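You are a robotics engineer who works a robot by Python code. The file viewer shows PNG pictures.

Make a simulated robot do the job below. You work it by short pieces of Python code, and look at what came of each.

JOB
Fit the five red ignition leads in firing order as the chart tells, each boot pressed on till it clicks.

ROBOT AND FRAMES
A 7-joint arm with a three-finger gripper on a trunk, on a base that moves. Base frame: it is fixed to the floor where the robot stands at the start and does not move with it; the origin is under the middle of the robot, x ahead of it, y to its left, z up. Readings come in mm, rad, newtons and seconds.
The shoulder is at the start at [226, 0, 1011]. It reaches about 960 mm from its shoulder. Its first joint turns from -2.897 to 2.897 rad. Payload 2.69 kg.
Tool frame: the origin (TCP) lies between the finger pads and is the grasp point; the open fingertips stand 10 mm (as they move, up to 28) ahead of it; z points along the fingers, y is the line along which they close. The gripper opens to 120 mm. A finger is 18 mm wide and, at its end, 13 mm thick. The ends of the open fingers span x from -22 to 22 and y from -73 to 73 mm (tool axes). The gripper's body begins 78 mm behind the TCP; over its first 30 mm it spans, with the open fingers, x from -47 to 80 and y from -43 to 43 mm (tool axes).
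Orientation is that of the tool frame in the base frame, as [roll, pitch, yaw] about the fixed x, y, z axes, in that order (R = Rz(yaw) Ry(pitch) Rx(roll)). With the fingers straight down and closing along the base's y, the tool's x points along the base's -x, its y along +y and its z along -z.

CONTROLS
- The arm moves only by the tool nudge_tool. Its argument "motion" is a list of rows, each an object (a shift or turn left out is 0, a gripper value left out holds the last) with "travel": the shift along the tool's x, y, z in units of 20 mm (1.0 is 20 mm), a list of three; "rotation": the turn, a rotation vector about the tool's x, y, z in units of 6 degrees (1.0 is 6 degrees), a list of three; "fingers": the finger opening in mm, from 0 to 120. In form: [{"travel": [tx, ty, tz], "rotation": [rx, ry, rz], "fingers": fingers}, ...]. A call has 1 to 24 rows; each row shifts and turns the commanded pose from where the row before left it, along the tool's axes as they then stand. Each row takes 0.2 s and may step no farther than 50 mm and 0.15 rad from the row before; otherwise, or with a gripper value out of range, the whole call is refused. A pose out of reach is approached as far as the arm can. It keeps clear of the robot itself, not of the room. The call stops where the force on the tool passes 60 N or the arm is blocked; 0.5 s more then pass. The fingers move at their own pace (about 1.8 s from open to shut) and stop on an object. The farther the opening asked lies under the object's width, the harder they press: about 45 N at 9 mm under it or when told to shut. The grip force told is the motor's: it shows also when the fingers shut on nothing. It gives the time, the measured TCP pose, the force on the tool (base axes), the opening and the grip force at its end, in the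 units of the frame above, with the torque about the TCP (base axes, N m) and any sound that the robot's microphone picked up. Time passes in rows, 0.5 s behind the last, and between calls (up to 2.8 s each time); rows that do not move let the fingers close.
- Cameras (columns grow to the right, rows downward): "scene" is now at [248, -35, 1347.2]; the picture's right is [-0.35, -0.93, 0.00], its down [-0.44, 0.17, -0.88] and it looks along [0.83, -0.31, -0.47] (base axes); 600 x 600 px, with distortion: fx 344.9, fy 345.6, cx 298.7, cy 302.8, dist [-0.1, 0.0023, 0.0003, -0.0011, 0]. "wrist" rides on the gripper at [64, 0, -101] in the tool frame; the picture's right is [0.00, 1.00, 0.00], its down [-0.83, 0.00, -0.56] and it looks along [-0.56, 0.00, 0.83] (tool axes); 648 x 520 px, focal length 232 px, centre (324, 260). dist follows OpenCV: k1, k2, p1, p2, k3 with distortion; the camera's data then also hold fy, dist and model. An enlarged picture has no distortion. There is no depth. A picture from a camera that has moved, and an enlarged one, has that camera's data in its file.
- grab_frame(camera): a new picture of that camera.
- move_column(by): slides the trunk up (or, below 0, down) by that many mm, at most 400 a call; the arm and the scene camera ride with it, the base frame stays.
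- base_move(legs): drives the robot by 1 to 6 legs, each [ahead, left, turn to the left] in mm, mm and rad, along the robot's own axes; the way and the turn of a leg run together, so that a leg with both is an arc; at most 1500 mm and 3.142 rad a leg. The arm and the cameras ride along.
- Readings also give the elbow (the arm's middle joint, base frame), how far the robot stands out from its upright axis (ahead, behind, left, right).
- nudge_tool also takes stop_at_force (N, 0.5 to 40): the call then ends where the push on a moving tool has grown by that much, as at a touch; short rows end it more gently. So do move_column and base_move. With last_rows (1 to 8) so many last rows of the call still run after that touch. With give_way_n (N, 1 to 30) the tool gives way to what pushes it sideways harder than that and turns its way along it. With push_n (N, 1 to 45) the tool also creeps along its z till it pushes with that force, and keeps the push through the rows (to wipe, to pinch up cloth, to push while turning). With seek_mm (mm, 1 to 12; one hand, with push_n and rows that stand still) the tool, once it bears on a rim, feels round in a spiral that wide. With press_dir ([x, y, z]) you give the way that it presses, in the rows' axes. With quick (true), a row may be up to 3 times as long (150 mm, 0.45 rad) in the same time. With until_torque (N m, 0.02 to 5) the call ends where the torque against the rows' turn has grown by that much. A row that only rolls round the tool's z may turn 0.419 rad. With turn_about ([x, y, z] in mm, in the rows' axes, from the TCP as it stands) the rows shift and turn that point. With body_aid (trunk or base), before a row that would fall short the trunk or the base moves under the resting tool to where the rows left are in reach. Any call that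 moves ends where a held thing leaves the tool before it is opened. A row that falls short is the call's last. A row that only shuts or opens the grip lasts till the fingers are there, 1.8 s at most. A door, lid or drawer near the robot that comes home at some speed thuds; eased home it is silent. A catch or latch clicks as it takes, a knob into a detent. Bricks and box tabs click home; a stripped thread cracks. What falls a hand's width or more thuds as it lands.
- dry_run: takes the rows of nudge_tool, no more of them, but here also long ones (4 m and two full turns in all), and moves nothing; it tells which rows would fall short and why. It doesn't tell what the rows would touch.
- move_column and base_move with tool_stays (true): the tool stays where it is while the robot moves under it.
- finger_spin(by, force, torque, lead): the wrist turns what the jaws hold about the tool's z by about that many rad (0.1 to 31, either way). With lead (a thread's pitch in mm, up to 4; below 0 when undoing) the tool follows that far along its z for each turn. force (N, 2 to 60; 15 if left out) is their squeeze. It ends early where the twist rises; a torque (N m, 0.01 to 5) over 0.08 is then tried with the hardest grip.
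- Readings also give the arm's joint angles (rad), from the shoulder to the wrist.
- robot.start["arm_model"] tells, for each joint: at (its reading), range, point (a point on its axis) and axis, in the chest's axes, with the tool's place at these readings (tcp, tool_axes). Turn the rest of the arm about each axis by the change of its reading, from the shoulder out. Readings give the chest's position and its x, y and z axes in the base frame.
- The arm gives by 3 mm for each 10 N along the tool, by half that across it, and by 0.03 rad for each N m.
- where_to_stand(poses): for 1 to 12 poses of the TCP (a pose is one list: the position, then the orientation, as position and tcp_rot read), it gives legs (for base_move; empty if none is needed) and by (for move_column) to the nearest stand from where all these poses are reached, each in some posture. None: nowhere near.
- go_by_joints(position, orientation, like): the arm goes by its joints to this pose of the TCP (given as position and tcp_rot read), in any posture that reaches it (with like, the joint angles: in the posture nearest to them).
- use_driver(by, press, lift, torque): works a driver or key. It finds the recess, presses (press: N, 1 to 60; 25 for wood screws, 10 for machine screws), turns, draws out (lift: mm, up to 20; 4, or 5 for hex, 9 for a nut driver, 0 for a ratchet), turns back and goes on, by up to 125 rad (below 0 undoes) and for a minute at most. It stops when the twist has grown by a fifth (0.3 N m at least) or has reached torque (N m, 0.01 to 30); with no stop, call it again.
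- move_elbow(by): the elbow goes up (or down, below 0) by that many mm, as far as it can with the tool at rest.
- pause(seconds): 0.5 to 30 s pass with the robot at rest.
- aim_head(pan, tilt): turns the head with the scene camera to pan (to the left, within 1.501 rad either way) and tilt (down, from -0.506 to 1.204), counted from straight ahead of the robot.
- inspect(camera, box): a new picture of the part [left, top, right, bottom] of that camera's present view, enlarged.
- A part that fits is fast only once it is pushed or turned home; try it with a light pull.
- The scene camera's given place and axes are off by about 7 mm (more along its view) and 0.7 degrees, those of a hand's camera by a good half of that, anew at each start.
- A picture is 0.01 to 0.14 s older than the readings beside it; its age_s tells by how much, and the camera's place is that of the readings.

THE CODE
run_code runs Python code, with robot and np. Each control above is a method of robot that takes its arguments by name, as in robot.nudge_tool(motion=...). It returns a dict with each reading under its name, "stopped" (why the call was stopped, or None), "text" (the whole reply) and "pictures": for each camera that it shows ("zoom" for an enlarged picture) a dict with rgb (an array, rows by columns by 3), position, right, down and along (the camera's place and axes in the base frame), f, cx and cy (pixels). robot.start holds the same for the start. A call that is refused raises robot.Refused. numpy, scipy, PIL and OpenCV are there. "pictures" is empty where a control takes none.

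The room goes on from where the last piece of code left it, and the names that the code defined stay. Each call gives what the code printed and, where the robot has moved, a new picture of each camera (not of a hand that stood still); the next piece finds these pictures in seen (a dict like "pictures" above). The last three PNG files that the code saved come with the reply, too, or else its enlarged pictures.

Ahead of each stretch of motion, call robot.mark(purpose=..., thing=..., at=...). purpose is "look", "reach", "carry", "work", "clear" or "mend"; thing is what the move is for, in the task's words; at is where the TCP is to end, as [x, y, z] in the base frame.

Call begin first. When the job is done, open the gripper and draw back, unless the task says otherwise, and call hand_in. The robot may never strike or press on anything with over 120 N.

Request:
begin()

```text
The code runs in /workdir/runs/start0.
time_s: 0.0
position: [524.8, 102.2, 999.2]
tcp_rot: [3.14, 0.001, -3.14]
contact_force: [0.3, 0.5, 0.8]
ft_torque: [0.0, -0.01, 0.02]
width: 120.2
grasp_force: 0.1
joint angles: [-1.503, 1.822, 1.0, 2.208, 1.011, 1.847, 2.283]
elbow: [280.2, 340.7, 1120.1]
trunk travel left (down, up): [-588.0, 25.0]
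robot x, y, heading: [-0.9, 1.3, 0.003]
stands out: [576.0, 306.0, 414.0, 306.0]
chest position: [126.4, -0.1, 1010.8]
chest axes: [[1.0, 0.0, 0.0], [0.0, 1.0, 0.0], [0.0, 0.0, 1.0]]
head pan, tilt: [-0.363, 0.487]
at 0 s; pictures: scene, wrist
```

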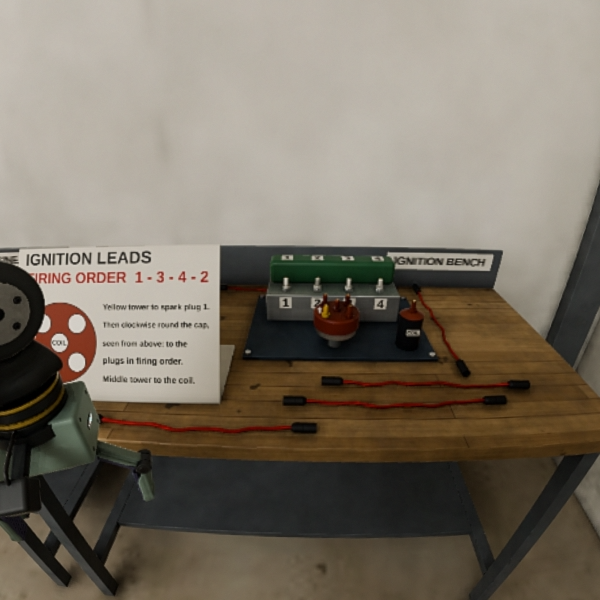

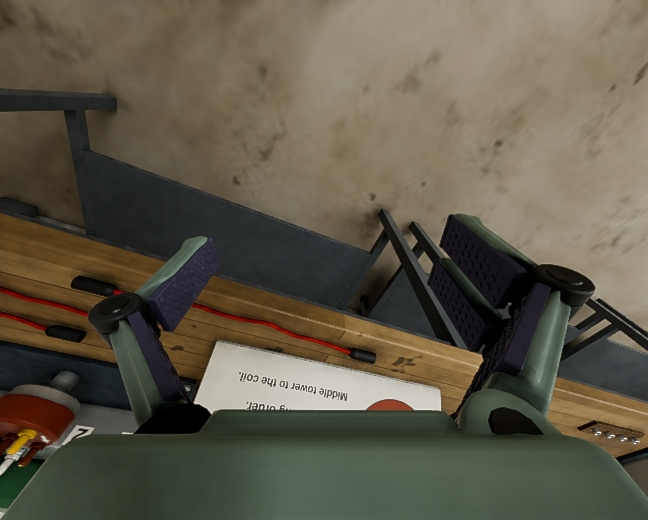

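```python
import json
print({k:v for k,v in robot.start.items() if k not in('pictures','text')})
from PIL import Image
def sv(p,name):
    Image.fromarray(np.asarray(p['rgb']).astype('uint8')).save(name)
for k,p in robot.start['pictures'].items():
    print(k,{a:b for a,b in p.items() if a!='rgb'})
r=robot.inspect(camera='scene',box=[240,230,460,380]); sv(r['pictures']['zoom'],'a.png');print({a:b for a,b in r['pictures']['zoom'].items() if a!='rgb'})
r=robot.inspect(camera='scene',box=[0,230,240,440]); sv(r['pictures']['zoom'],'b.png')
r=robot.inspect(camera='scene',box=[290,270,390,360]); sv(r['pictures']['zoom'],'c.png')
```

```text
{'stopped': None, 'time_s': 0.0, 'position': [524.8, 102.2, 999.2], 'tcp_rot': [3.14, 0.001, -3.14], 'contact_force': [0.3, 0.5, 0.8], 'ft_torque': [0.0, -0.01, 0.02], 'width': 120.2, 'grasp_force': 0.1, 'joint angles': [-1.503, 1.822, 1.0, 2.208, 1.011, 1.847, 2.283], 'elbow': [280.2, 340.7, 1120.1], 'trunk travel left (down, up)': [-588.0, 25.0], 'robot x, y, heading': [-0.9, 1.3, 0.003], 'stands out': [576.0, 306.0, 414.0, 306.0], 'chest position': [126.4, -0.1, 1010.8], 'chest axes': [[1.0, 0.0, 0.0], [0.0, 1.0, 0.0], [0.0, 0.0, 1.0]], 'head pan, tilt': [-0.363, 0.487], 'arm_model': {'at': [-1.50238, 1.82177, 1.00042, 2.20714, 1.01124, 1.84743, 2.28307], 'range': [[-2.86234, 2.86234], [-1.15192, 2.16421], [-2.56563, 2.56563], [0.03491, 2.56563], [-2.86234, 2.86234], [-2.00713, 2.00713], [-3.00197, 3.00197]], 'point': [[100.0, 0.0, 100.0], [100.0, 0.0, 0.0], [107.1, 104.4, 26.8], [153.1, 341.2, 107.9], [244.8, 280.7, 157.3], [398.7, 102.5, 224.2], [398.7, 102.4, 154.2]], 'axis': [[0.0, 0.0, -1.0], [0.9977, -0.0683, 0.0], [0.0662, 0.9664, 0.2483], [0.553, 0.1716, -0.8153], [0.6287, -0.7281, 0.2731], [0.7569, 0.6535, 0.0], [0.0, -0.0001,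 -1.0]], 'slides': [False, False, False, False, False, False, False], 'tcp': [398.7, 102.4, -11.2], 'tool_axes': [[-1.0, -0.0001, 0.0], [-0.0001, 1.0, -0.0001], [0.0, -0.0001, -1.0]]}}
scene {'position': array([ 248. ,  -35. , 1347.2]), 'right': array([-0.355 , -0.9349,  0.    ]), 'down': array([-0.4377,  0.1662, -0.8836]), 'along': array([ 0.8261, -0.3136, -0.4682]), 'f': 344.9, 'cx': 298.7, 'cy': 302.8, 'fy': 345.6, 'dist': array([-0.1   ,  0.0023,  0.0003, -0.0011,  0.    ]), 'model': 'radial', 'age_s': 0.028}
wrist {'position': array([ 459.7,  101.8, 1102. ]), 'right': array([-4.3e-03,  1.0e+00, -6.0e-04]), 'down': array([0.8312, 0.0039, 0.556 ]), 'along': array([ 0.556 ,  0.0019, -0.8312]), 'f': 231.8, 'cx': 324.0, 'cy': 260.0, 'age_s': 0.019}
{'position': array([ 248. ,  -35. , 1347.2]), 'right': array([-0.355 , -0.9349,  0.    ]), 'down': array([-0.4377,  0.1662, -0.8836]), 'along': array([ 0.8261, -0.3136, -0.4682]), 'f': 918.3, 'cx': 157.2, 'cy': 293.9, 'age_s': 0.028}
at 0 s; pictures: a.png, b.png, c.png
```

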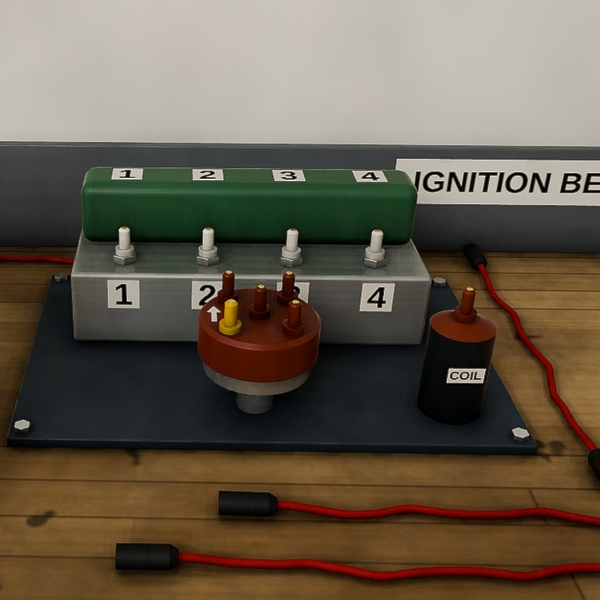

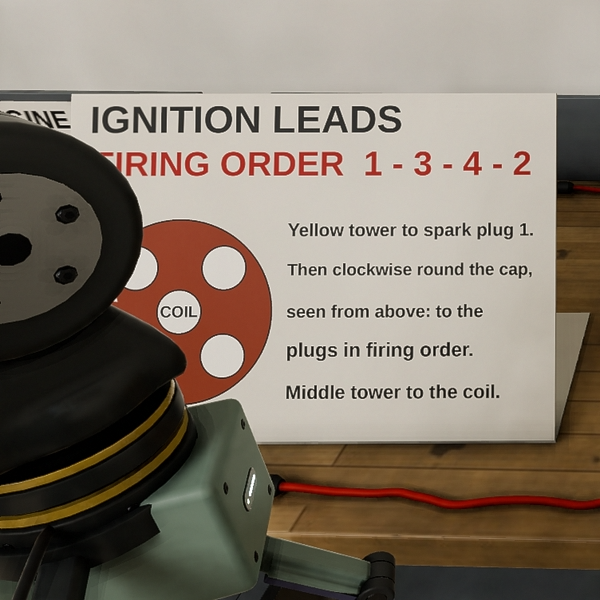

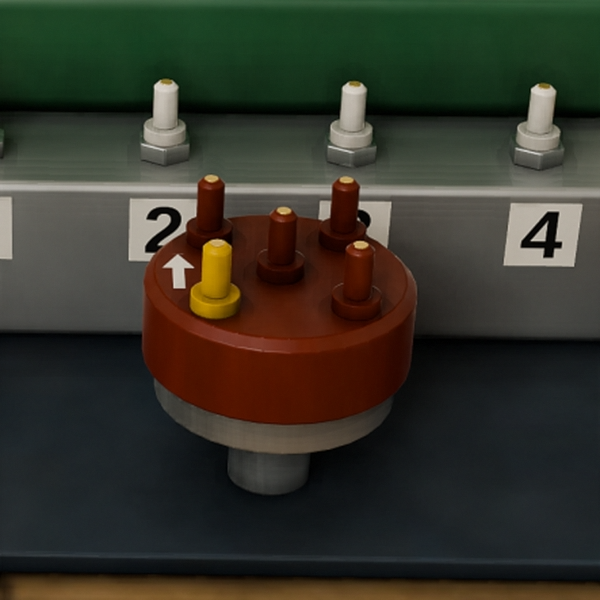

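```python
r=robot.inspect(camera='scene',box=[200,250,300,350]); sv(r['pictures']['zoom'],'a.png')
r=robot.inspect(camera='scene',box=[380,260,540,420]); sv(r['pictures']['zoom'],'b.png')
r=robot.inspect(camera='scene',box=[260,340,360,440]); sv(r['pictures']['zoom'],'c.png')
```

```text
at 0 s; pictures: a.png, b.png, c.png
```

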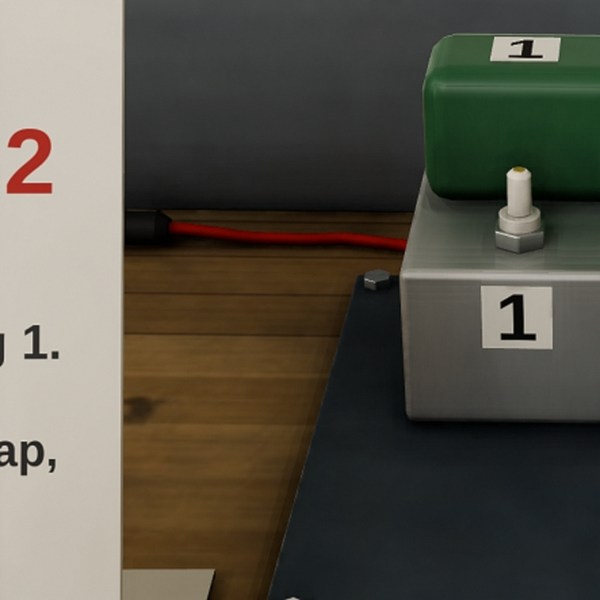

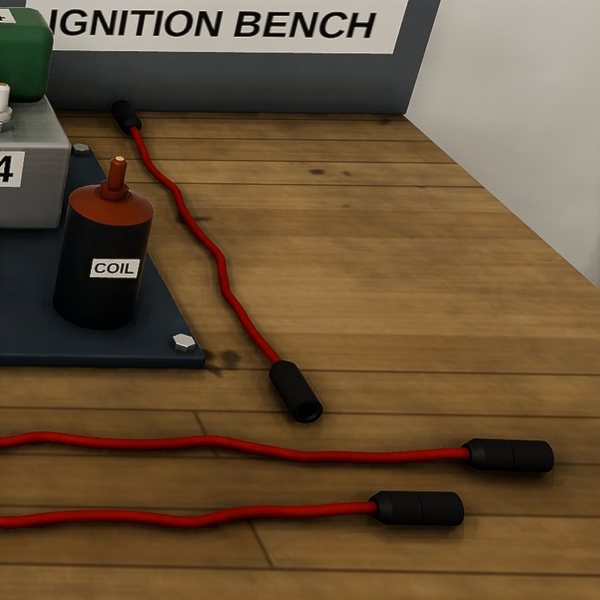

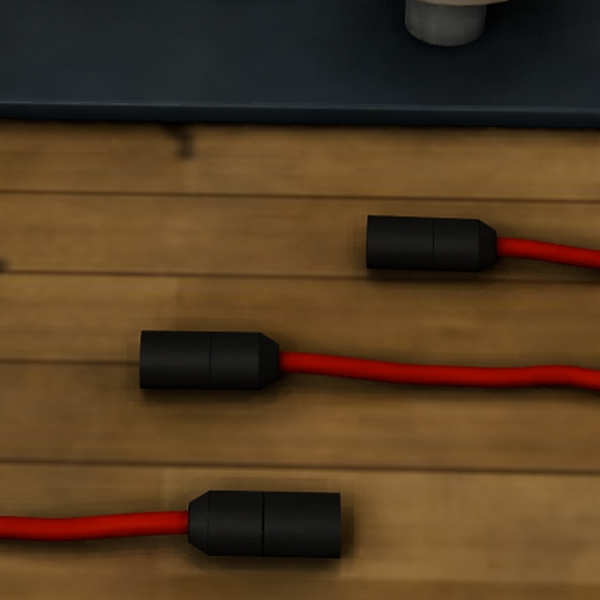

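```python
import cv2
from scipy.spatial.transform import Rotation as Rot
np.set_printoptions(precision=1,suppress=True)
def ray(p,u,v):
    f=p['f']; fy=p.get('fy',f)
    if p.get('dist') is not None:
        K=np.array([[f,0,p['cx']],[0,fy,p['cy']],[0,0,1.]])
        x,y=cv2.undistortPointsIter(np.array([[[u,v]]],float),K,np.array(p['dist'],float),None,None,(3,50,1e-9))[0,0]
    else:
        x=(u-p['cx'])/f; y=(v-p['cy'])/fy
    d=x*np.array(p['right'])+y*np.array(p['down'])+np.array(p['along'])
    return np.array(p['position'],float),d/np.linalg.norm(d)
def proj(p,P):
    P=np.asarray(P,float)-np.array(p['position'])
    x=P@np.array(p['right']);y=P@np.array(p['down']);z=P@np.array(p['along'])
    x=x/z;y=y/z
    if p.get('dist') is not None:
        k1,k2,p1,p2,k3=p['dist'];r2=x*x+y*y;s=1+k1*r2+k2*r2**2+k3*r2**3
        x,y=x*s+2*p1*x*y+p2*(r2+2*x*x),y*s+p1*(r2+2*y*y)+2*p2*x*y
    return np.array([p['f']*x+p['cx'],p.get('fy',p['f'])*y+p['cy']]).T
def onz(p,u,v,z):
    o,d=ray(p,u,v); return o+d*(z-o[2])/d[2]
def tri(obs):
    A=np.zeros((3,3));b=np.zeros(3);rs=[]
    for p,u,v in obs:
        o,d=ray(p,u,v);M=np.eye(3)-np.outer(d,d);A+=M;b+=M@o;rs.append((o,M))
    X=np.linalg.solve(A,b)
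    return X,[round(float(np.linalg.norm(M@(X-o))),1) for o,M in rs]
S0=robot.start['pictures']['scene'];W0=robot.start['pictures']['wrist']
def zoom(cam,box,name=None):
    p=robot.inspect(camera=cam,box=[float(b) for b in box])['pictures']['zoom']
    if name: sv(p,name)
    return p
za=zoom('wrist',[0,260,200,460],'a.png')
zb=zoom('wrist',[180,290,460,420],'b.png')
print(tri([(S0,304,428),(W0,93,286)]))
print(tri([(S0,294,401),(W0,65,333)]))
print(tri([(S0,220,403),(W0,217,341)]))
```

```text
(array([ 652.9, -197.6,  867.9]), [4.5, 4.5])
(array([ 663.4, -181.4,  931.7]), [6.4, 6.4])
(array([767. , -66.4, 867.3]), [3.5, 3.5])
at 0 s; pictures: a.png, b.png
```

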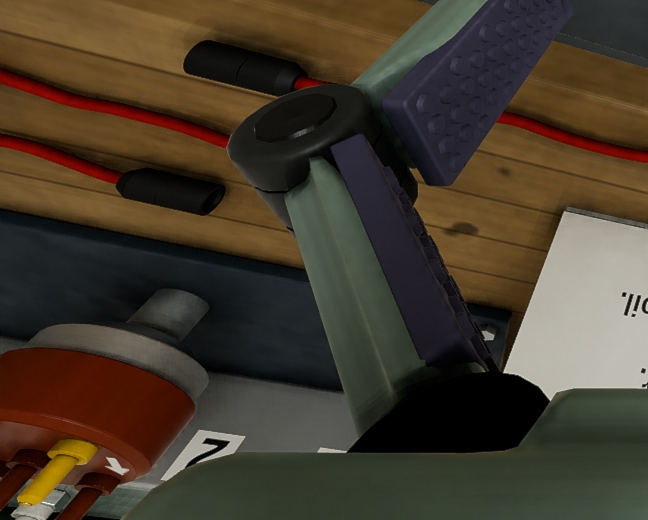

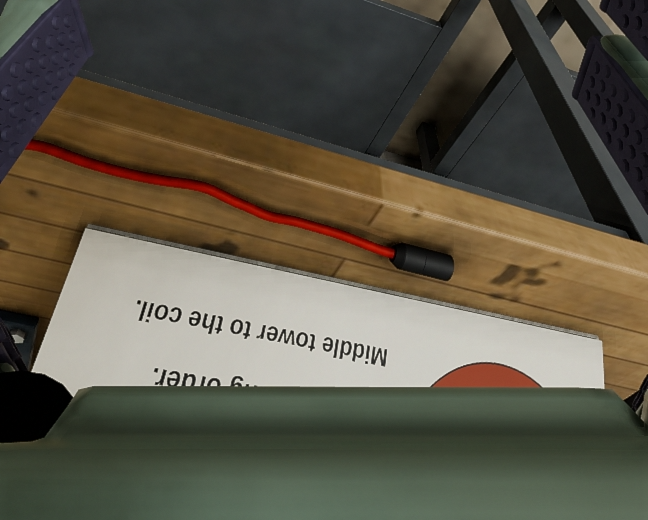

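```python
print(tri([(S0,331,381),(W0,65,333)]))
zc=zoom('scene',[290,270,390,360]); 
print('yellow',tri([(zc,216,245),(za,27,497)]))
zt=860
for n,(u,v) in dict(A_r=(304,428),B_l=(294,401),B_r=(495,400),C_l=(331,381),C_r=(518,384),D_f=(463,368),D_b=(417,290),E_l=(224,288)).items():
    print(n,onz(S0,u,v,zt+9))
print('A_l',onz(W0,363,355,zt+9))
for n,(u,v) in dict(plateFL=(243,358),plateFR=(437,360),edgeL=(100,447),edgeR=(590,443),backR=(494,288),backL=(225,285),chartFR=(220,403)).items():
    print(n,onz(S0,u,v,zt))
print('chartFL',onz(W0,441,390,zt), onz(W0,217,341,zt))
```

```text
(array([ 752.1, -298. ,  864.8]), [3.3, 3.3])
yellow (array([ 860.6, -332.8,  981.3]), [1.4, 1.4])
A_r [ 646.1 -196.3  869. ]
B_l [ 715.8 -202.9  869. ]
B_r [ 566.8 -574.9  869. ]
C_l [ 743.1 -295.   869. ]
C_r [ 581.7 -661.4  869. ]
D_f [ 671.8 -588.2  869. ]
D_b [1038.5 -743.9  869. ]
E_l [1273.1 -165.5  869. ]
A_l [805.6 168.1 869. ]
plateFL [ 897.7 -143.   860. ]
plateFR [ 726.8 -562.4  860. ]
edgeL [730.2 151.6 860. ]
edgeR [ 409.9 -665.3  860. ]
backR [  971.6 -1023.8   860. ]
backL [1314.6 -175.2  860. ]
chartFR [769.9 -67.6 860. ]
chartFL [934.7 338.7 860. ] [782.2 -72.4 860. ]
at 0 s; pictures: 010_zoom.png
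```

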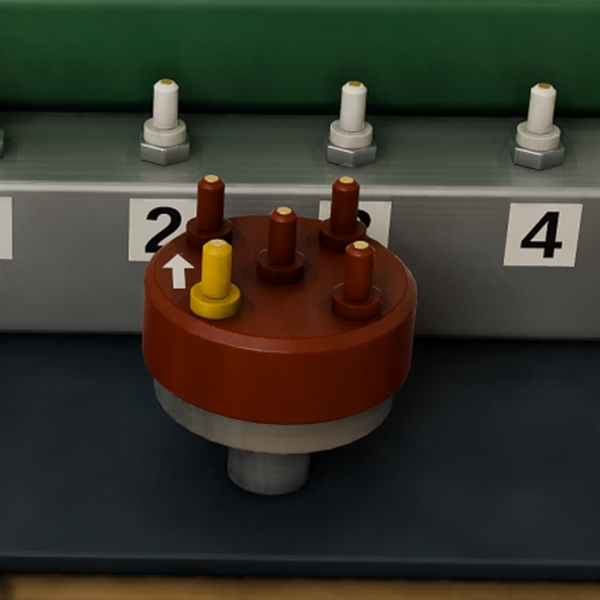

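```python
TH=-0.374
def Rz(a): return Rot.from_euler('z',a).as_matrix()
RB=Rz(TH)
def toB(P): return np.asarray(P,float)@RB      # base -> bench (u,v,z)
def frB(P): return np.asarray(P,float)@RB.T
def onu(p,a,b,u):
    o,d=ray(p,a,b);o=toB(o);d=toB(d);return o+d*(u-o[0])/d[0]
z1=zoom('scene',[240,230,460,380])
print('plate front bottom',toB(onz(z1,8,445,860)),toB(onz(z1,537,453,860)))
print('block front bottom',toB(onz(z1,74,339,870)),toB(onz(z1,422,345,870)))
ub=toB(onz(z1,74,339,870))[0]
print('block front top',onu(z1,72,276,ub),onu(z1,430,279,ub))
zb_=onu(z1,72,276,ub)[2]
for a,b in [(124,262),(208,263),(292,263),(375,264)]: print('plug base',toB(onz(z1,a,b,zb_)))
up=toB(onz(z1,124,262,zb_))[0]
for a,b in [(124,227),(208,228),(292,228),(377,229)]: print('plug tip',onu(z1,a,b,up))
print('cover front bottom',toB(onz(z1,90,242,zb_)),toB(onz(z1,410,245,zb_)))
uc=toB(onz(z1,90,242,zb_))[0]
print('cover top',onu(z1,90,190,uc))
print('shaft base',toB(onz(zc,268,475,870)))
ud=toB(onz(zc,268,475,870))[0]
print('centre tip',onu(zc,284,211,ud), 'centre base',onu(zc,281,272,ud))
zt_=onu(zc,284,211,ud)[2]
for a,b in [(217,243),(211,179),(346,180),(361,245)]: print('tower',toB(onz(zc,a,b,zt_)))
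print('coil base',toB(onz(z1,449,405,870)));print('coil tip',onu(z1,471,290,toB(onz(z1,449,405,870))[0]))
print('backboard top',onu(S0,502,250,1283))
for u in (760,800,840,880): print('chart top',onu(S0,220,245,u))
print('chart foot rear',toB(onz(S0,235,345,862)), toB(onz(S0,220,403,862)))
```

```text
plate front bottom [882.6 194.2 860. ] [ 876.5 -259.2  860. ]
block front bottom [1045.4  151.5  870. ] [1037.5 -199.1  870. ]
block front top [1045.4  150.4  941.7] [1045.4 -199.3  940.4]
plug base [1077.3  100.9  941.7]
plug base [1075.9   16.2  941.7]
plug base [1076.9  -68.4  941.7]
plug base [1075.5 -151.6  941.7]
plug tip [1077.3  100.2  980.2]
plug tip [1077.3   17.1  979.5]
plug tip [1077.3  -65.9  979.9]
plug tip [1077.3 -149.7  979.2]
cover front bottom [1125.1  138.8  941.7] [1121.4 -197.3  941.7]
cover top [1125.1  136.8 1000.3]
shaft base [930.5 -21.9 870. ]
centre tip [930.5 -22.  990.5] centre base [930.5 -22.2 964.2]
tower [904.7   4.9 990.5]
tower [957.2   4.  990.5]
tower [956.9 -48.4 990.5]
tower [903.8 -47.7 990.5]
coil base [ 932.7 -198.   870. ]
coil tip [ 932.7 -199.1  987.3]
backboard top [1283.  -593.2  994.8]
chart top [ 760.   187.5 1175.5]
chart top [ 800.   197.5 1162.2]
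chart top [ 840.   207.5 1148.9]
chart top [ 880.   217.5 1135.6]
chart foot rear [937.1 221.9 862. ] [739.3 217.7 862. ]
at 0 s; pictures: 011_zoom.png
```

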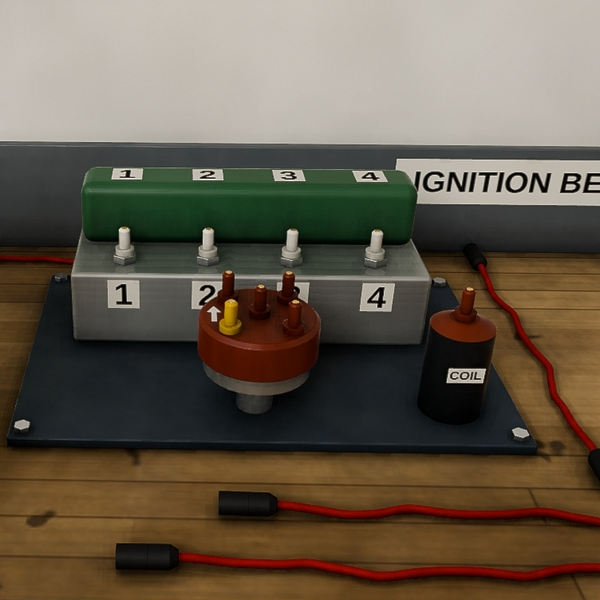

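```python
AM=robot.start['arm_model']
Q0=np.array(AM['at']);QR=np.array(AM['range']);PT=np.array(AM['point']);AX=np.array(AM['axis']);AX/=np.linalg.norm(AX,axis=1)[:,None]
TCP0=np.array(AM['tcp']);RT0=np.array(AM['tool_axes']).T
def rv(w):
    return cv2.Rodrigues(np.asarray(w,float))[0]
def fk(q):
    R=np.eye(3);t=np.zeros(3);pts=[];axs=[]
    for i in range(7):
        pts.append(R@PT[i]+t);axs.append(R@AX[i])
        Ri=rv(AX[i]*(q[i]-Q0[i]));t=R@(PT[i]-Ri@PT[i])+t;R=R@Ri
    return R@TCP0+t,R@RT0,np.array(pts),np.array(axs)
def ik(P,R,q,it=100,w=None):
    q=np.array(q,float)
    for k in range(it):
        p,Rc,pts,axs=fk(q)
        e=np.r_[(P-p)/300,Rot.from_matrix(R@Rc.T).as_rotvec()]
        if np.linalg.norm(e)<1e-4: return q,True
        J=np.vstack([np.cross(axs,p-pts).T/300,axs.T])
        dq=J.T@np.linalg.solve(J@J.T+1e-3*np.eye(6),e)
        m=np.abs(dq).max()
        if m>0.3:dq*=0.3/m
        q=np.clip(q+dq,QR[:,0],QR[:,1])
    return q,False
UP=np.array([0,0,1.])
def R_ins(yaw,beta):   # bench frame; tool z heading yaw, pitched down by beta; camera up
    h=np.array([np.cos(yaw),np.sin(yaw),0]);z=h*np.cos(beta)-UP*np.sin(beta);x=h*np.sin(beta)+UP*np.cos(beta)
    return np.c_[x,np.cross(z,x),z]
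def R_pick(myaw,beta,roll=0):  # mouth heading myaw
    m=np.array([np.cos(myaw),np.sin(myaw),0]);z=m*np.sin(beta)-UP*np.cos(beta);x=-m*np.cos(beta)-UP*np.sin(beta)
    return rv(m*roll)@np.c_[x,np.cross(z,x),z]
print(R_ins(0,0),R_pick(0,0))
def branch(P,R,base,zc=1011,n=30,seed=0):
    rng=np.random.default_rng(seed);out=[]
    ch=np.array([base[0]+126.4,base[1],zc])
    for k in range(n):
        q,ok=ik(P-ch,R,Q0+rng.normal(size=7)*0.8 if k else Q0,60)
        if ok:
            mg=np.minimum(q-QR[:,0],QR[:,1]-q).min()
            out.append((mg,q,fk(q)[2][3]+ch))
    return out
d=np.radians
import time;t=time.time()
for bu in (60,130,200):
  print('base',bu)
  for nm,P,R in [('cap0',[915,-22,992],R_ins(0,d(20))),('cap+45',[920,-35,992],R_ins(d(45),d(20))),('cap-45',[920,-8,992],R_ins(d(-45),d(20))),('plug0',[1060,-66,985],R_ins(d(30),d(20))),('A_r',[675,53,885],R_pick(d(-90),d(20))),('B_l',[740,72,885],R_pick(d(90),d(20))),('D_f',[840,-302,885],R_pick(d(180),d(20))),('fw',[840,-302,885],R_pick(d(0),d(20)))]:
    o=branch(np.array(P,float),R,(bu,-30),n=12)
    o.sort(key=lambda a:np.linalg.norm(a[1]-Q0))
    np.set_printoptions(precision=2)
    print(nm,len(o),(round(o[0][0],2),o[0][1],o[0][2].round()) if o else None)
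print(time.time()-t)
```

```text
[[ 0.  0.  1.]
 [ 0. -1.  0.]
 [ 1.  0.  0.]] [[-1.  0.  0.]
 [ 0.  1.  0.]
 [ 0.  0. -1.]]
base 60
cap0 4 (np.float64(0.0), array([-1.08,  2.16,  1.74,  2.12, -0.55, -0.83,  1.3 ]), array([ 460.,  219., 1207.]))
cap+45 3 (np.float64(0.04), array([-0.23,  0.97,  0.74,  1.78,  0.54, -1.97,  2.31]), array([596.,  19., 830.]))
cap-45 7 (np.float64(0.32), array([-1.24,  1.85,  1.64,  1.76,  0.44,  0.37,  0.94]), array([ 431.,  287., 1107.]))
plug0 3 (np.float64(0.48), array([-0.2 ,  1.14,  0.75,  1.37,  0.27, -1.53,  2.23]), array([622.,  14., 882.]))
A_r 1 (np.float64(0.31), array([-1.46,  1.85,  1.48,  2.06,  0.98,  1.33, -2.13]), array([ 359.,  309., 1115.]))
B_l 12 (np.float64(0.24), array([-1.05,  1.88,  1.53,  1.94,  1.49,  1.77,  0.7 ]), array([ 487.,  250., 1122.]))
D_f 5 (np.float64(0.13), array([ 0.03,  1.77,  1.7 ,  0.74,  1.09,  1.88, -0.82]), array([ 639.,  -77., 1077.]))
fw 12 (np.float64(0.42), array([-0.28,  1.7 ,  1.46,  1.59,  1.77,  1.59,  1.84]), array([ 638.,   36., 1062.]))
base 130
cap0 4 (np.float64(0.0), array([-1.24,  2.16,  1.62,  2.35, -0.54, -0.93,  1.28]), array([ 488.,  241., 1211.]))
cap+45 2 (np.float64(0.0), array([-0.65,  1.91,  1.62,  2.02,  2.36,  2.01, -1.97]), array([ 649.,  147., 1129.]))
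cap-45 7 (np.float64(0.27), array([-1.43,  1.89,  1.61,  2.  ,  0.41,  0.3 ,  0.95]), array([ 441.,  303., 1123.]))
plug0 3 (np.float64(0.3), array([-0.29,  1.04,  0.81,  1.67,  0.28, -1.71,  2.26]), array([673.,  38., 850.]))
A_r 1 (np.float64(0.3), array([-1.65,  1.86,  1.42,  2.26,  0.95,  1.3 , -2.14]), array([ 362.,  315., 1120.]))
B_l 12 (np.float64(0.21), array([-1.2 ,  1.96,  1.49,  2.18,  1.4 ,  1.7 ,  0.6 ]), array([ 510.,  267., 1149.]))
D_f 5 (np.float64(0.28), array([-0.16,  1.84,  1.7 ,  1.2 ,  0.97,  1.73, -1.05]), array([ 706.,  -11., 1102.]))
fw 12 (np.float64(0.4), array([-0.34,  1.74,  1.46,  1.83,  1.72,  1.61,  1.65]), array([ 702.,   54., 1077.]))
base 200
cap0 4 (np.float64(0.0), array([-1.4 ,  2.16,  1.49,  2.56, -0.56, -1.  ,  1.25]), array([ 512.,  256., 1215.]))
cap+45 2 (np.float64(0.0), array([-0.69,  2.09,  1.64,  2.23,  2.14,  2.01, -2.19]), array([ 690.,  144., 1187.]))
cap-45 7 (np.float64(0.25), array([-1.62,  1.91,  1.56,  2.21,  0.39,  0.26,  0.96]), array([ 446.,  311., 1131.]))
plug0 3 (np.float64(0.13), array([-0.37,  0.98,  0.87,  1.93,  0.29, -1.87,  2.29]), array([726.,  56., 828.]))
A_r 1 (np.float64(0.12), array([-1.87,  1.84,  1.33,  2.44,  0.92,  1.32, -2.12]), array([ 359.,  310., 1115.]))
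B_l 10 (np.float64(0.08), array([-1.37,  2.08,  1.43,  2.39,  1.3 ,  1.58,  0.55]), array([ 523.,  268., 1192.]))
D_f 5 (np.float64(0.03), array([-0.2 ,  2.13,  1.96,  1.51,  0.64,  1.44, -1.04]), array([ 739.,   -1., 1192.]))
fw 12 (np.float64(0.36), array([-0.36,  1.8 ,  1.46,  2.03,  1.66,  1.61,  1.46]), array([ 766.,   60., 1098.]))
11.032595872879028
at 0 s; pictures: none, as the robot has not moved
```

```python
QM=QR.mean(1);QH=(QR[:,1]-QR[:,0])/2
def ikn(P,R,q,it=60):
    q=np.array(q,float)
    for k in range(it):
        p,Rc,pts,axs=fk(q)
        e=np.r_[(P-p)/300,cv2.Rodrigues(R@Rc.T)[0].ravel()]
        J=np.vstack([np.cross(axs,p-pts).T/300,axs.T])
        Jp=J.T@np.linalg.inv(J@J.T+1e-4*np.eye(6))
        g=np.exp(-(q-QR[:,0])/0.25)-np.exp(-(QR[:,1]-q)/0.25)
        g[1]+=0.3*(1.75-q[1])
        dq=Jp@e+(np.eye(7)-Jp@J)@g*(0.3 if k<it-6 else 0)
        m=np.abs(dq).max()
        if m>0.3:dq*=0.3/m
        q=np.clip(q+dq,QR[:,0],QR[:,1])
    return q,np.linalg.norm(e)<2e-3
b=d(20)
def tcp_for(P,R): return np.array(P,float)-16*R[:,2]
keys=[('RL',[962,5,992],R_ins(d(-45),b),[-1.2,1.8,1.6,1.8,1.5,0.4,-0.5]),('RR',[962,-49,992],R_ins(0,b),[-1,1.8,1.6,2,2.4,1,-1.7]),('p3',[1077,-66,985],R_ins(d(20),b),[-1,1.8,1.6,2,2.4,1,-1.7]),('p4',[1077,-150,985],R_ins(d(-10),b),[-1,1.8,1.6,2,2.4,1,-1.7]),('coil',[933,-198,992],R_ins(0,b),[-1,1.8,1.6,2,2.4,1,-1.7]),('p2',[1077,17,985],R_ins(d(-30),b),[-1,1.8,1.6,2,2.4,1,-1.7]),
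('C_l',[795,-3,869],R_pick(d(90),b),[-1.05,1.88,1.53,1.94,1.49,1.77,0.7]),('Cr2',[830,-260,869],R_pick(d(-115),b),[-1,1.85,1.5,2,1,1.3,-2]),('D_f',[840,-302,869],R_pick(d(180),b),[-0.2,1.84,1.7,1.2,1,1.7,-1])]
for base in [(60,-30),(130,-30),(60,-150),(130,-150),(200,-150),(130,-250)]:
    print(base)
    ch=np.array([base[0]+126.4,base[1],1030])
    for nm,P,R,q0 in keys:
        q,ok=ikn(tcp_for(P,R)-ch,R,q0)
        print('  ',nm,ok,round(np.minimum(q-QR[:,0],QR[:,1]-q).min(),2),q,(fk(q)[2][3]+ch).round())
```

```text
(60, -30)
   RL True 0.68 [-1.17  1.49  1.37  1.61  1.08  0.66  0.6 ] [ 459.  287. 1008.]
   RR True 0.24 [-0.97  1.63  1.48  2.02  2.63  1.11 -1.32] [ 518.  247. 1055.]
   p3 True 0.29 [-0.52  1.8   1.72  1.47  2.57  1.24 -1.58] [ 609.  116. 1105.]
   p4 True 0.31 [-0.63  1.61  1.51  1.54  2.56  0.83 -1.14] [ 597.  154. 1048.]
   coil True 0.24 [-0.62  1.76  1.56  2.01  2.63  1.37 -1.57] [ 594.  148. 1098.]
   p2 True 0.11 [-0.82  2.05  2.15  1.33  2.48 -0.27 -1.46] [ 532.  190. 1180.]
   C_l True 0.26 [-0.77  1.87  1.63  1.74  1.49  1.75  0.63] [ 559.  184. 1133.]
   Cr2 True 0.49 [-0.43  1.67  1.5   1.36  1.18  1.49 -2.08] [ 627.   86. 1069.]
   D_f True 0.19 [ 0.06  1.79  1.85  0.72  0.98  1.81 -0.77] [ 638.  -84. 1098.]
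(130, -30)
   RL True 0.67 [-1.35  1.5   1.39  1.87  1.12  0.61  0.49] [ 469.  313. 1009.]
   RR True 0.23 [-1.08  1.63  1.45  2.25  2.63  1.23 -1.38] [ 557.  270. 1054.]
   p3 True 0.27 [-0.65  1.8   1.66  1.76  2.59  1.4  -1.65] [ 658.  154. 1110.]
   p4 True 0.25 [-0.75  1.61  1.5   1.83  2.61  0.98 -1.24] [ 643.  190. 1047.]
   coil True 0.26 [-0.67  1.78  1.53  2.22  2.61  1.52 -1.65] [ 655.  160. 1106.]
   p2 True 0.09 [-1.05  2.07  1.98  1.64  2.37 -0.14 -1.26] [ 546.  233. 1191.]
   C_l True 0.25 [-0.89  1.88  1.57  2.    1.45  1.76  0.48] [ 600.  214. 1139.]
   Cr2 True 0.5 [-0.55  1.66  1.46  1.66  1.2   1.44 -2.26] [ 681.  126. 1067.]
   D_f True 0.28 [-0.15  1.79  1.69  1.19  1.02  1.73 -1.05] [ 710.  -12. 1105.]
(60, -150)
   RL True 0.69 [-1.22  1.47  1.32  1.36  0.86  0.88  0.91] [ 441.  176. 1003.]
   RR True 0.34 [-1.21  1.52  1.41  1.98  2.52  0.92 -1.05] [ 447.  174. 1019.]
   p3 True 0.26 [-0.77  1.75  1.66  1.52  2.6   1.09 -1.48] [ 566.   70. 1093.]
   p4 True 0.44 [-0.85  1.54  1.44  1.56  2.42  0.71 -0.88] [ 551.   97. 1025.]
   coil True 0.22 [-0.95  1.66  1.49  2.11  2.64  1.21 -1.4 ] [ 525.  120. 1065.]
   p2 True 0.17 [-0.87  2.    2.24  1.08  2.58 -0.55 -1.54] [ 525.   90. 1159.]
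   C_l True 0.29 [-1.    1.84  1.61  1.74  1.57  1.72  0.86] [ 503.  124. 1125.]
   Cr2 True 0.48 [-0.68  1.68  1.5   1.45  1.14  1.53 -1.92] [ 587.   46. 1073.]
   D_f True 0.22 [-0.27  1.82  1.78  1.03  1.01  1.78 -0.74] [ 634.  -89. 1112.]
(130, -150)
   RL True 0.69 [-1.43  1.47  1.35  1.63  0.84  0.82  0.86] [ 442.  200. 1002.]
   RR True 0.33 [-1.36  1.5   1.4   2.21  2.53  0.99 -1.09] [ 466.  194. 1012.]
   p3 True 0.23 [-0.91  1.75  1.61  1.81  2.63  1.23 -1.53] [ 601.  109. 1093.]
   p4 True 0.37 [-1.    1.52  1.43  1.84  2.49  0.83 -0.98] [ 581.  133. 1016.]
   coil True 0.23 [-1.04  1.66  1.46  2.34  2.63  1.33 -1.46] [ 569.  140. 1068.]
   p2 True 0.1 [-1.11  2.06  2.09  1.42  2.56 -0.43 -1.43] [ 529.  128. 1184.]
   C_l True 0.28 [-1.16  1.85  1.55  2.    1.54  1.73  0.75] [ 527.  152. 1132.]
   Cr2 True 0.49 [-0.82  1.67  1.46  1.75  1.15  1.49 -2.08] [ 627.   87. 1070.]
   D_f True 0.27 [-0.45  1.81  1.65  1.41  1.04  1.73 -0.96] [ 688.  -30. 1112.]
(200, -150)
   RL True 0.69 [-1.62  1.47  1.37  1.84  0.82  0.8   0.84] [ 443.  210. 1002.]
   RR True 0.14 [-1.52  1.48  1.38  2.42  2.51  1.04 -1.11] [ 480.  207. 1006.]
   p3 True 0.22 [-1.05  1.75  1.56  2.06  2.64  1.35 -1.57] [ 635.  139. 1093.]
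   p4 True 0.33 [-1.13  1.5   1.42  2.09  2.53  0.93 -1.05] [ 611.  160. 1009.]
   coil True 0.02 [-1.11  1.68  1.42  2.55  2.61  1.45 -1.53] [ 616.  155. 1074.]
   p2 True 0.07 [-1.33  2.09  1.97  1.69  2.55 -0.36 -1.35] [ 534.  153. 1197.]
   C_l True 0.27 [-1.31  1.86  1.49  2.23  1.5   1.73  0.67] [ 548.  174. 1136.]
   Cr2 True 0.5 [-0.94  1.66  1.43  2.    1.15  1.45 -2.21] [ 667.  118. 1069.]
   D_f True 0.31 [-0.57  1.79  1.57  1.7   1.04  1.69 -1.15] [ 742.    9. 1107.]
(130, -250)
   RL True 0.69 [-1.41  1.47  1.31  1.33  0.73  1.05  1.07] [ 449.   99. 1003.]
   RR True 0.48 [-1.52  1.48  1.39  2.09  2.34  0.78 -0.83] [ 408.  107. 1006.]
   p3 True 0.23 [-1.09  1.68  1.56  1.77  2.63  1.06 -1.38] [ 552.   51. 1071.]
   p4 True 0.57 [-1.16  1.51  1.41  1.77  2.29  0.67 -0.73] [ 533.   65. 1013.]
   coil True 0.23 [-1.31  1.54  1.41  2.33  2.58  1.12 -1.22] [ 483.   89. 1024.]
   p2 True 0.16 [-1.09  2.01  2.21  1.13  2.61 -0.7  -1.48] [ 538.   34. 1163.]
   C_l True 0.31 [-1.33  1.82  1.55  1.91  1.62  1.69  1.  ] [ 475.   79. 1121.]
   Cr2 True 0.47 [-1.01  1.69  1.48  1.73  1.11  1.54 -1.88] [ 577.   33. 1076.]
   D_f True 0.26 [-0.66  1.83  1.66  1.49  1.05  1.75 -0.83] [ 654.  -64. 1118.]
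at 0 s; pictures: none, as the robot has not moved
```

```python
np.set_printoptions(precision=1,suppress=True)
LAST={}
def upd(r):
    global LAST
    if 'position' in r and 'tcp_rot' in r: LAST=r
    return r
upd(robot.start)
def pose():
    return toB(LAST['position']), RB.T@Rot.from_euler('xyz',LAST['tcp_rot']).as_matrix()
def show(r,tag=''):
    upd(r);P,R=pose()
    print(tag,'t',r.get('time_s'),'stop:',r.get('stopped'),'| P',P,'F',toB(r['contact_force']),'w',r['width'],'g',r['grasp_force'],'q',r['joint angles'],'elbow',toB(r['elbow']))
    extra=[l for l in r['text'].split('\n') if not any(l.startswith(k) for k in ('time_s','position','tcp_rot','contact_force','ft_torque','width','grasp_force','joint angles','elbow','trunk travel','robot x','stands out','chest','head pan'))]
    if extra: print('   ',' / '.join(extra))
def leg_to(u,v,head=TH):
    x,y,h=LAST['robot x, y, heading'];T=frB([u,v,0]);dth=head-h
    w=Rz(-(h+dth/2))@(T-np.array([x,y,0]))/np.sinc(dth/2/np.pi)
    return [float(w[0]),float(w[1]),float(dth)]
L=leg_to(120,-60);print(L)
robot.mark(purpose='reach',thing='ignition leads on the bench',at=frB([645,42,999]).tolist())
r=robot.base_move(legs=[L]);show(r)
r=robot.aim_head(pan=0.0,tilt=0.62);show(r)
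print(r['text'],toB(r['robot x, y, heading'][:2]+[0]))
```

```text
[108.39634693120843, -83.02598006248253, -0.377]
 t 1.8 stop: None | P [ 646.8   39.4 1000.1] F [ 0.1  1.  -0.3] w 120.2 g 0.0 q [-1.503, 1.822, 1.0, 2.208, 1.011, 1.847, 2.283] elbow [ 401.6  280.  1118.1]
 t 3.1 stop: None | P [ 647.    39.1 1000.2] F [-0.6 -0.2  0.5] w 120.2 g 0.0 q [-1.503, 1.822, 1.0, 2.208, 1.011, 1.847, 2.283] elbow [ 402.7  277.  1121.9]
time_s: 3.1
position: [616.6, -200.0, 1000.2]
tcp_rot: [3.141, 0.0, 2.762]
contact_force: [-0.6, 0.0, 0.5]
ft_torque: [-0.02, -0.01, -0.02]
width: 120.2
grasp_force: 0.0
joint angles: [-1.503, 1.822, 1.0, 2.208, 1.011, 1.847, 2.283]
elbow: [476.1, 110.7, 1121.9]
trunk travel left (down, up): [-588.0, 25.0]
robot x, y, heading: [89.9, -101.6, -0.375]
stands out: [576.0, 306.0, 414.0, 306.0]
chest position: [208.0, -149.0, 1010.5]
chest axes: [[0.9292, -0.3696, 0.0], [0.3696, 0.9292, 0.0], [0.0, 0.0, 1.0]]
head pan, tilt: [0.0, 0.62] [120.8 -61.7   0. ]
at 3 s; pictures: scene, wrist
```

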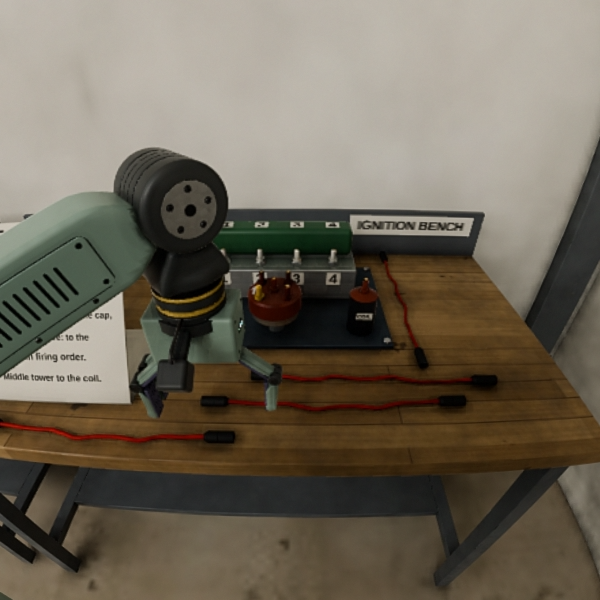

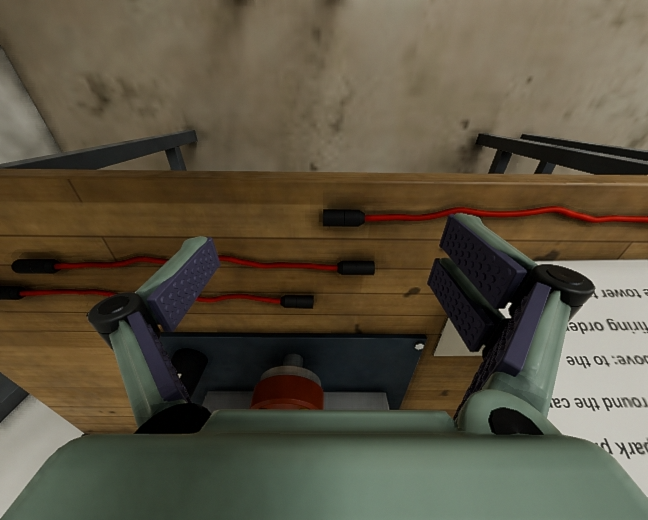

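```python
S1=seen['scene'];W1=seen['wrist']
s1a=zoom('scene',[240,235,340,335],'a.png')
s1b=zoom('scene',[320,265,435,380],'b.png')
w1a=zoom('wrist',[260,190,440,360],'c.png')
```

```text
at 3 s; pictures: a.png, b.png, c.png
```

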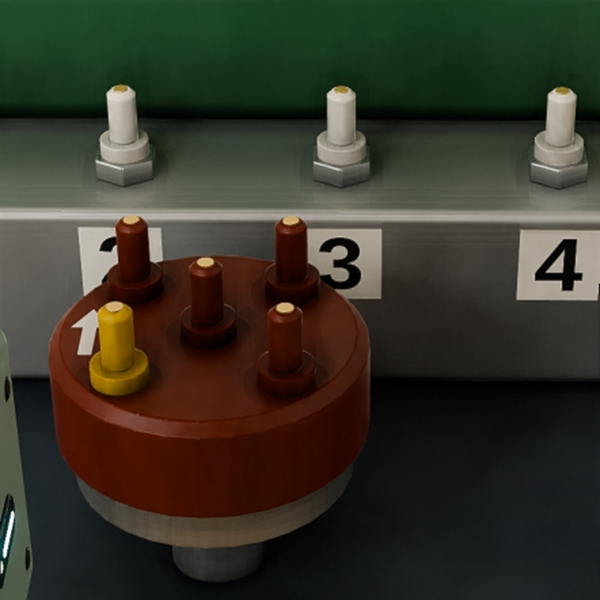

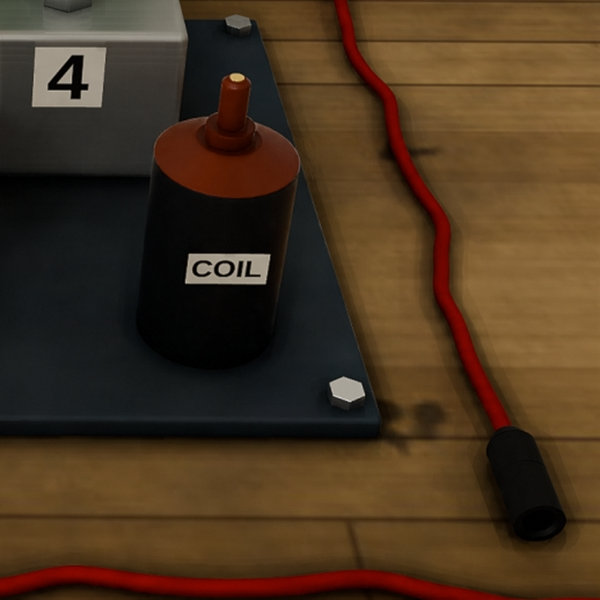

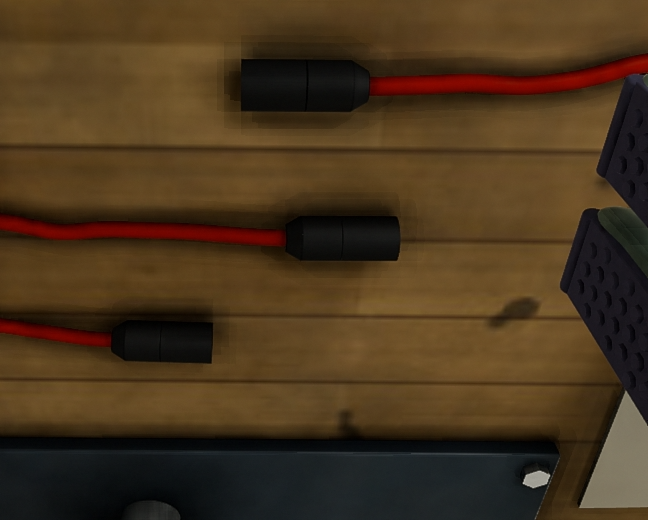

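```python
s1c=zoom('scene',[120,300,290,470],'a.png')
s1d=zoom('scene',[410,335,510,435],'b.png')
w1b=zoom('wrist',[400,190,620,400],'c.png')
```

```text
at 3 s; pictures: a.png, b.png, c.png
```

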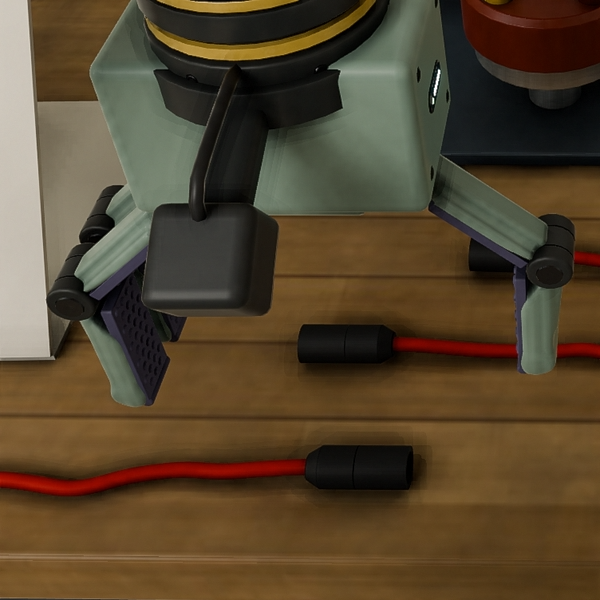

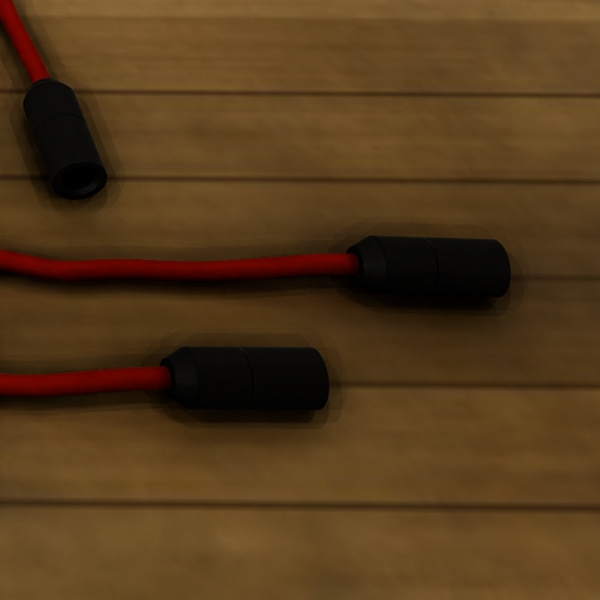

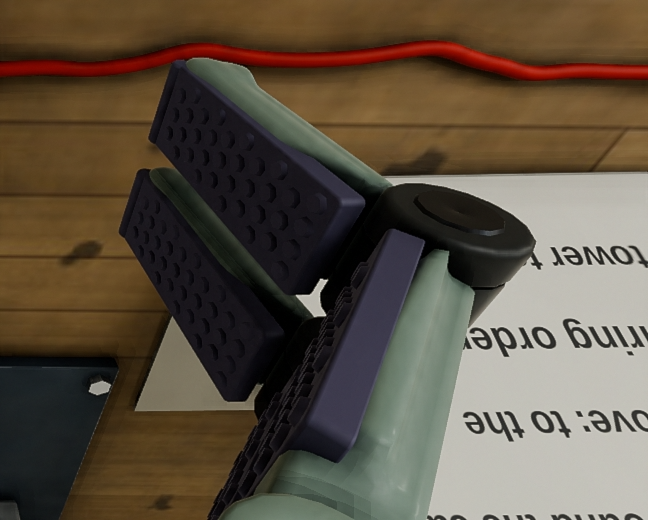

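```python
from scipy.optimize import least_squares
def brass(p,u,v,rad=12):
    im=np.asarray(p['rgb']).astype(float);y0,x0=int(v-rad),int(u-rad)
    s=im[y0:y0+2*rad+1,x0:x0+2*rad+1];c=im[int(v),int(u)]
    m=(np.linalg.norm(s-c,axis=2)<32).astype('uint8')
    n,lab=cv2.connectedComponents(m);mm=lab==lab[rad,rad]
    ys,xs=np.nonzero(mm);return xs.mean()+x0,ys.mean()+y0,mm.sum()
z0c=dict(zoom('scene',[260,340,360,440]));
for k in('position','right','down','along'): z0c[k]=S0[k]
OBS=[]
def add(p,cam,dct,sig=1.0):
    for n,(u,v) in dct.items(): OBS.append((p,cam,n,float(u),float(v),sig))
for p,dd in [(zc,dict(FL=(217,243),RL=(211,179),RR=(346,180),FR=(361,245),CT=(284,211),p2=(166,82),p3=(354,84),p4=(544,86))),(s1a,dict(FL=(114,306),RL=(131,220),RR=(291,221),FR=(285,308),CT=(205,262),p2=(120,89),p3=(342,90),p4=(562,91))),(s1b,dict(coil=(237,77)))]:
    for n,(u,v) in dd.items():
        bb=brass(p,u,v);print(n,u,v,np.array(bb))
    add(p,'s',dd)
add(s1b,'s',dict(bFR=(346,390),bRR=(238,22)))
add(z1,'s',dict(coil=(471,290),bFL=(22,425),bFR=(520,433),bRR=(440,281),p1=(124,227)))
add(w1a,'w',dict(bFL=(536,476),Arm=(241,85),Are=(370,86),Blm=(400,238),Ble=(286,239),Clm=(213,343),Cle=(111,341)),1.5)
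add(s1c,'s',dict(Blm=(299,343),Ble=(393,344),Arm=(410,467),Are=(307,467)),1.5)
add(z0c,'s',dict(Clm=(367,242),Cle=(497,246),Blm=(140,360),Ble=(279,361),Arm=(341,525),Are=(189,523)),1.5)
add(za,'w',dict(Arm=(196,57),Are=(300,80),Cle=(120,184),Clm=(213,199)),4)
add(za,'w',dict(FL=(25,499)),4)
CAL={'s':np.zeros(6),'w':np.zeros(6)}
def corr(p,cam,c=None):
    c=CAL[cam] if c is None else c
    M=np.c_[p['right'],p['down'],p['along']]
    U_,_,V_=np.linalg.svd(M);M=U_@V_
    M2=M@rv(c[3:]/1000)
    q=dict(p);q['position']=toB(np.array(p['position'])+M@c[:3]);M2=RB.T@M2
    q['right'],q['down'],q['along']=M2.T
    return q     # in the bench frame
PTS={}
EQZ=[['FL','RL','RR','FR','CT'],['p1','p2','p3','p4'],['bFL','bFR','bRR'],['Arm','Are','Blm','Ble','Clm','Cle']]
EXTRA=[]
def BA(verbose=True):
    names=sorted({o[2] for o in OBS});ix={n:i for i,n in enumerate(names)}
    pics=[];
    def pid(p):
        key=tuple(np.round(np.r_[p['position'],p['along']],4))
        if key not in pics: pics.append(key)
        return pics.index(key)
    oid=[pid(o[0]) for o in OBS]
    X0=[]
    for n in names:
        if n in PTS: X0.append(PTS[n]);continue
        ob=[(corr(o[0],o[1]),o[3],o[4]) for o in OBS if o[2]==n]
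        X0.append(tri(ob)[0] if len({oid[i] for i,o in enumerate(OBS) if o[2]==n})>1 else onz(*ob[0],980))
    npic=len(pics)
    groups={}
    for i,o in enumerate(OBS): groups.setdefault(id(o[0]),[]).append(i)
    def res(x):
        cs={'s':x[:6],'w':x[6:12]};pe=x[12:12+6*npic].reshape(-1,6);X=x[12+6*npic:].reshape(-1,3)
        r=np.zeros((len(OBS),2))
        for g in groups.values():
            o=OBS[g[0]];q=corr(o[0],o[1],cs[o[1]]+pe[oid[g[0]]])
            r[g]=(proj(q,X[[ix[OBS[i][2]] for i in g]])-np.array([OBS[i][3:5] for i in g]))/np.array([[OBS[i][5]] for i in g])
        e=[]
        for gq in EQZ:
            zz=np.array([X[ix[n],2] for n in gq if n in ix]);e+=list((zz-zz.mean())/0.3)
        for f in EXTRA: e+=list(np.atleast_1d(f(lambda n:X[ix[n]])))
        return np.r_[r.ravel(),e,cs['s']/[4,4,7,8,8,8],cs['w']/[2.5,2.5,4,5,5,5],(pe/[.4,.4,.4,1.2,1.2,1.2]).ravel()]
    x0=np.r_[CAL['s'],CAL['w'],np.zeros(6*npic),np.ravel(X0)]
    s=least_squares(res,x0,loss='soft_l1',f_scale=2)
    CAL['s']=s.x[:6];CAL['w']=s.x[6:12]
    cov=np.linalg.pinv(s.jac.T@s.jac);sd=np.sqrt(np.diag(cov))
    X=s.x[12+6*npic:].reshape(-1,3);SD=sd[12+6*npic:].reshape(-1,3)
    for n in names: PTS[n]=X[ix[n]]
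    if verbose:
        print('cal',CAL,sd[:12])
        for n in names: print(n,X[ix[n]],SD[ix[n]])
        r=s.fun[:2*len(OBS)].reshape(-1,2)
        print('rms',np.sqrt((r**2).mean()),[(OBS[i][2],OBS[i][1],r[i].round(1)) for i in range(len(OBS)) if np.abs(r[i]).max()>2.5])
BA()
```

```text
FL 217 243 [216.8 242.5  65. ]
RL 211 179 [211.  177.9  62. ]
RR 346 180 [346.  179.4  57. ]
FR 361 245 [360.3 244.5  66. ]
CT 284 211 [283.7 209.9  63. ]
p2 166 82 [166.4  81.1  37. ]
p3 354 84 [354.7  83.3  34. ]
p4 544 86 [544.2  85.3  33. ]
FL 114 306 [113.7 305.9 116. ]
RL 131 220 [130.5 218.8  97. ]
RR 291 221 [290.2 219.7 102. ]
FR 285 308 [284.4 307.1 118. ]
CT 205 262 [204.9 261.6 105. ]
p2 120 89 [120.4  87.9  56. ]
p3 342 90 [341.2  88.9  53. ]
p4 562 91 [562.1  90.1  60. ]
coil 237 77 [236.5  76.9  74. ]
cal {'s': array([-2.3, -2.8, 18.1, -1.3, -3.9, -1.8]), 'w': array([-0.6, -1.7, -2. , -2.4, -1.1, -0.4])} [2.8 3.1 4.  4.7 4.1 4.  2.2 2.4 3.5 4.6 3.4 3.2]
Are [680.2  80.1 873.1] [3.2 2.4 3.4]
Arm [680.1  35.4 873.1] [3.2 2.3 3.4]
Ble [745.9  53.3 873.1] [3.4 2.5 3.4]
Blm [745.8  98.4 873.1] [3.5 2.5 3.4]
CT [935.3 -14.5 989.9] [4.3 2.8 3.8]
Cle [802.  -22.3 873.1] [3.6 2.6 3.4]
Clm [803.3  22.6 873.1] [3.7 2.6 3.4]
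FL [910.1  11.6 989.9] [4.1 2.7 3.8]
FR [909.1 -40.  989.9] [4.1 2.7 3.8]
RL [961.2  11.  989.9] [4.5 2.9 3.8]
RR [960.8 -40.5 989.9] [4.4 2.9 3.8]
bFL [894.1 185.7 876.8] [5.9 3.3 4.8]
bFR [ 889.8 -233.6  876.8] [5.2 3.5 4.8]
bRR [1170.1 -237.6  876.8] [8.1 4.2 4.8]
coil [ 932.5 -186.   990.3] [7.4 3.5 5.3]
p1 [1070.9  105.6  983.1] [7.  3.4 4.4]
p2 [1067.    24.6  983.1] [6.3 3.2 4.3]
p3 [1066.3  -56.2  983.1] [6.2 3.2 4.3]
p4 [1065.2 -136.8  983.1] [6.2 3.3 4.4]
rms 0.38264998230513614 []
at 3 s; pictures: 021_zoom.png
```

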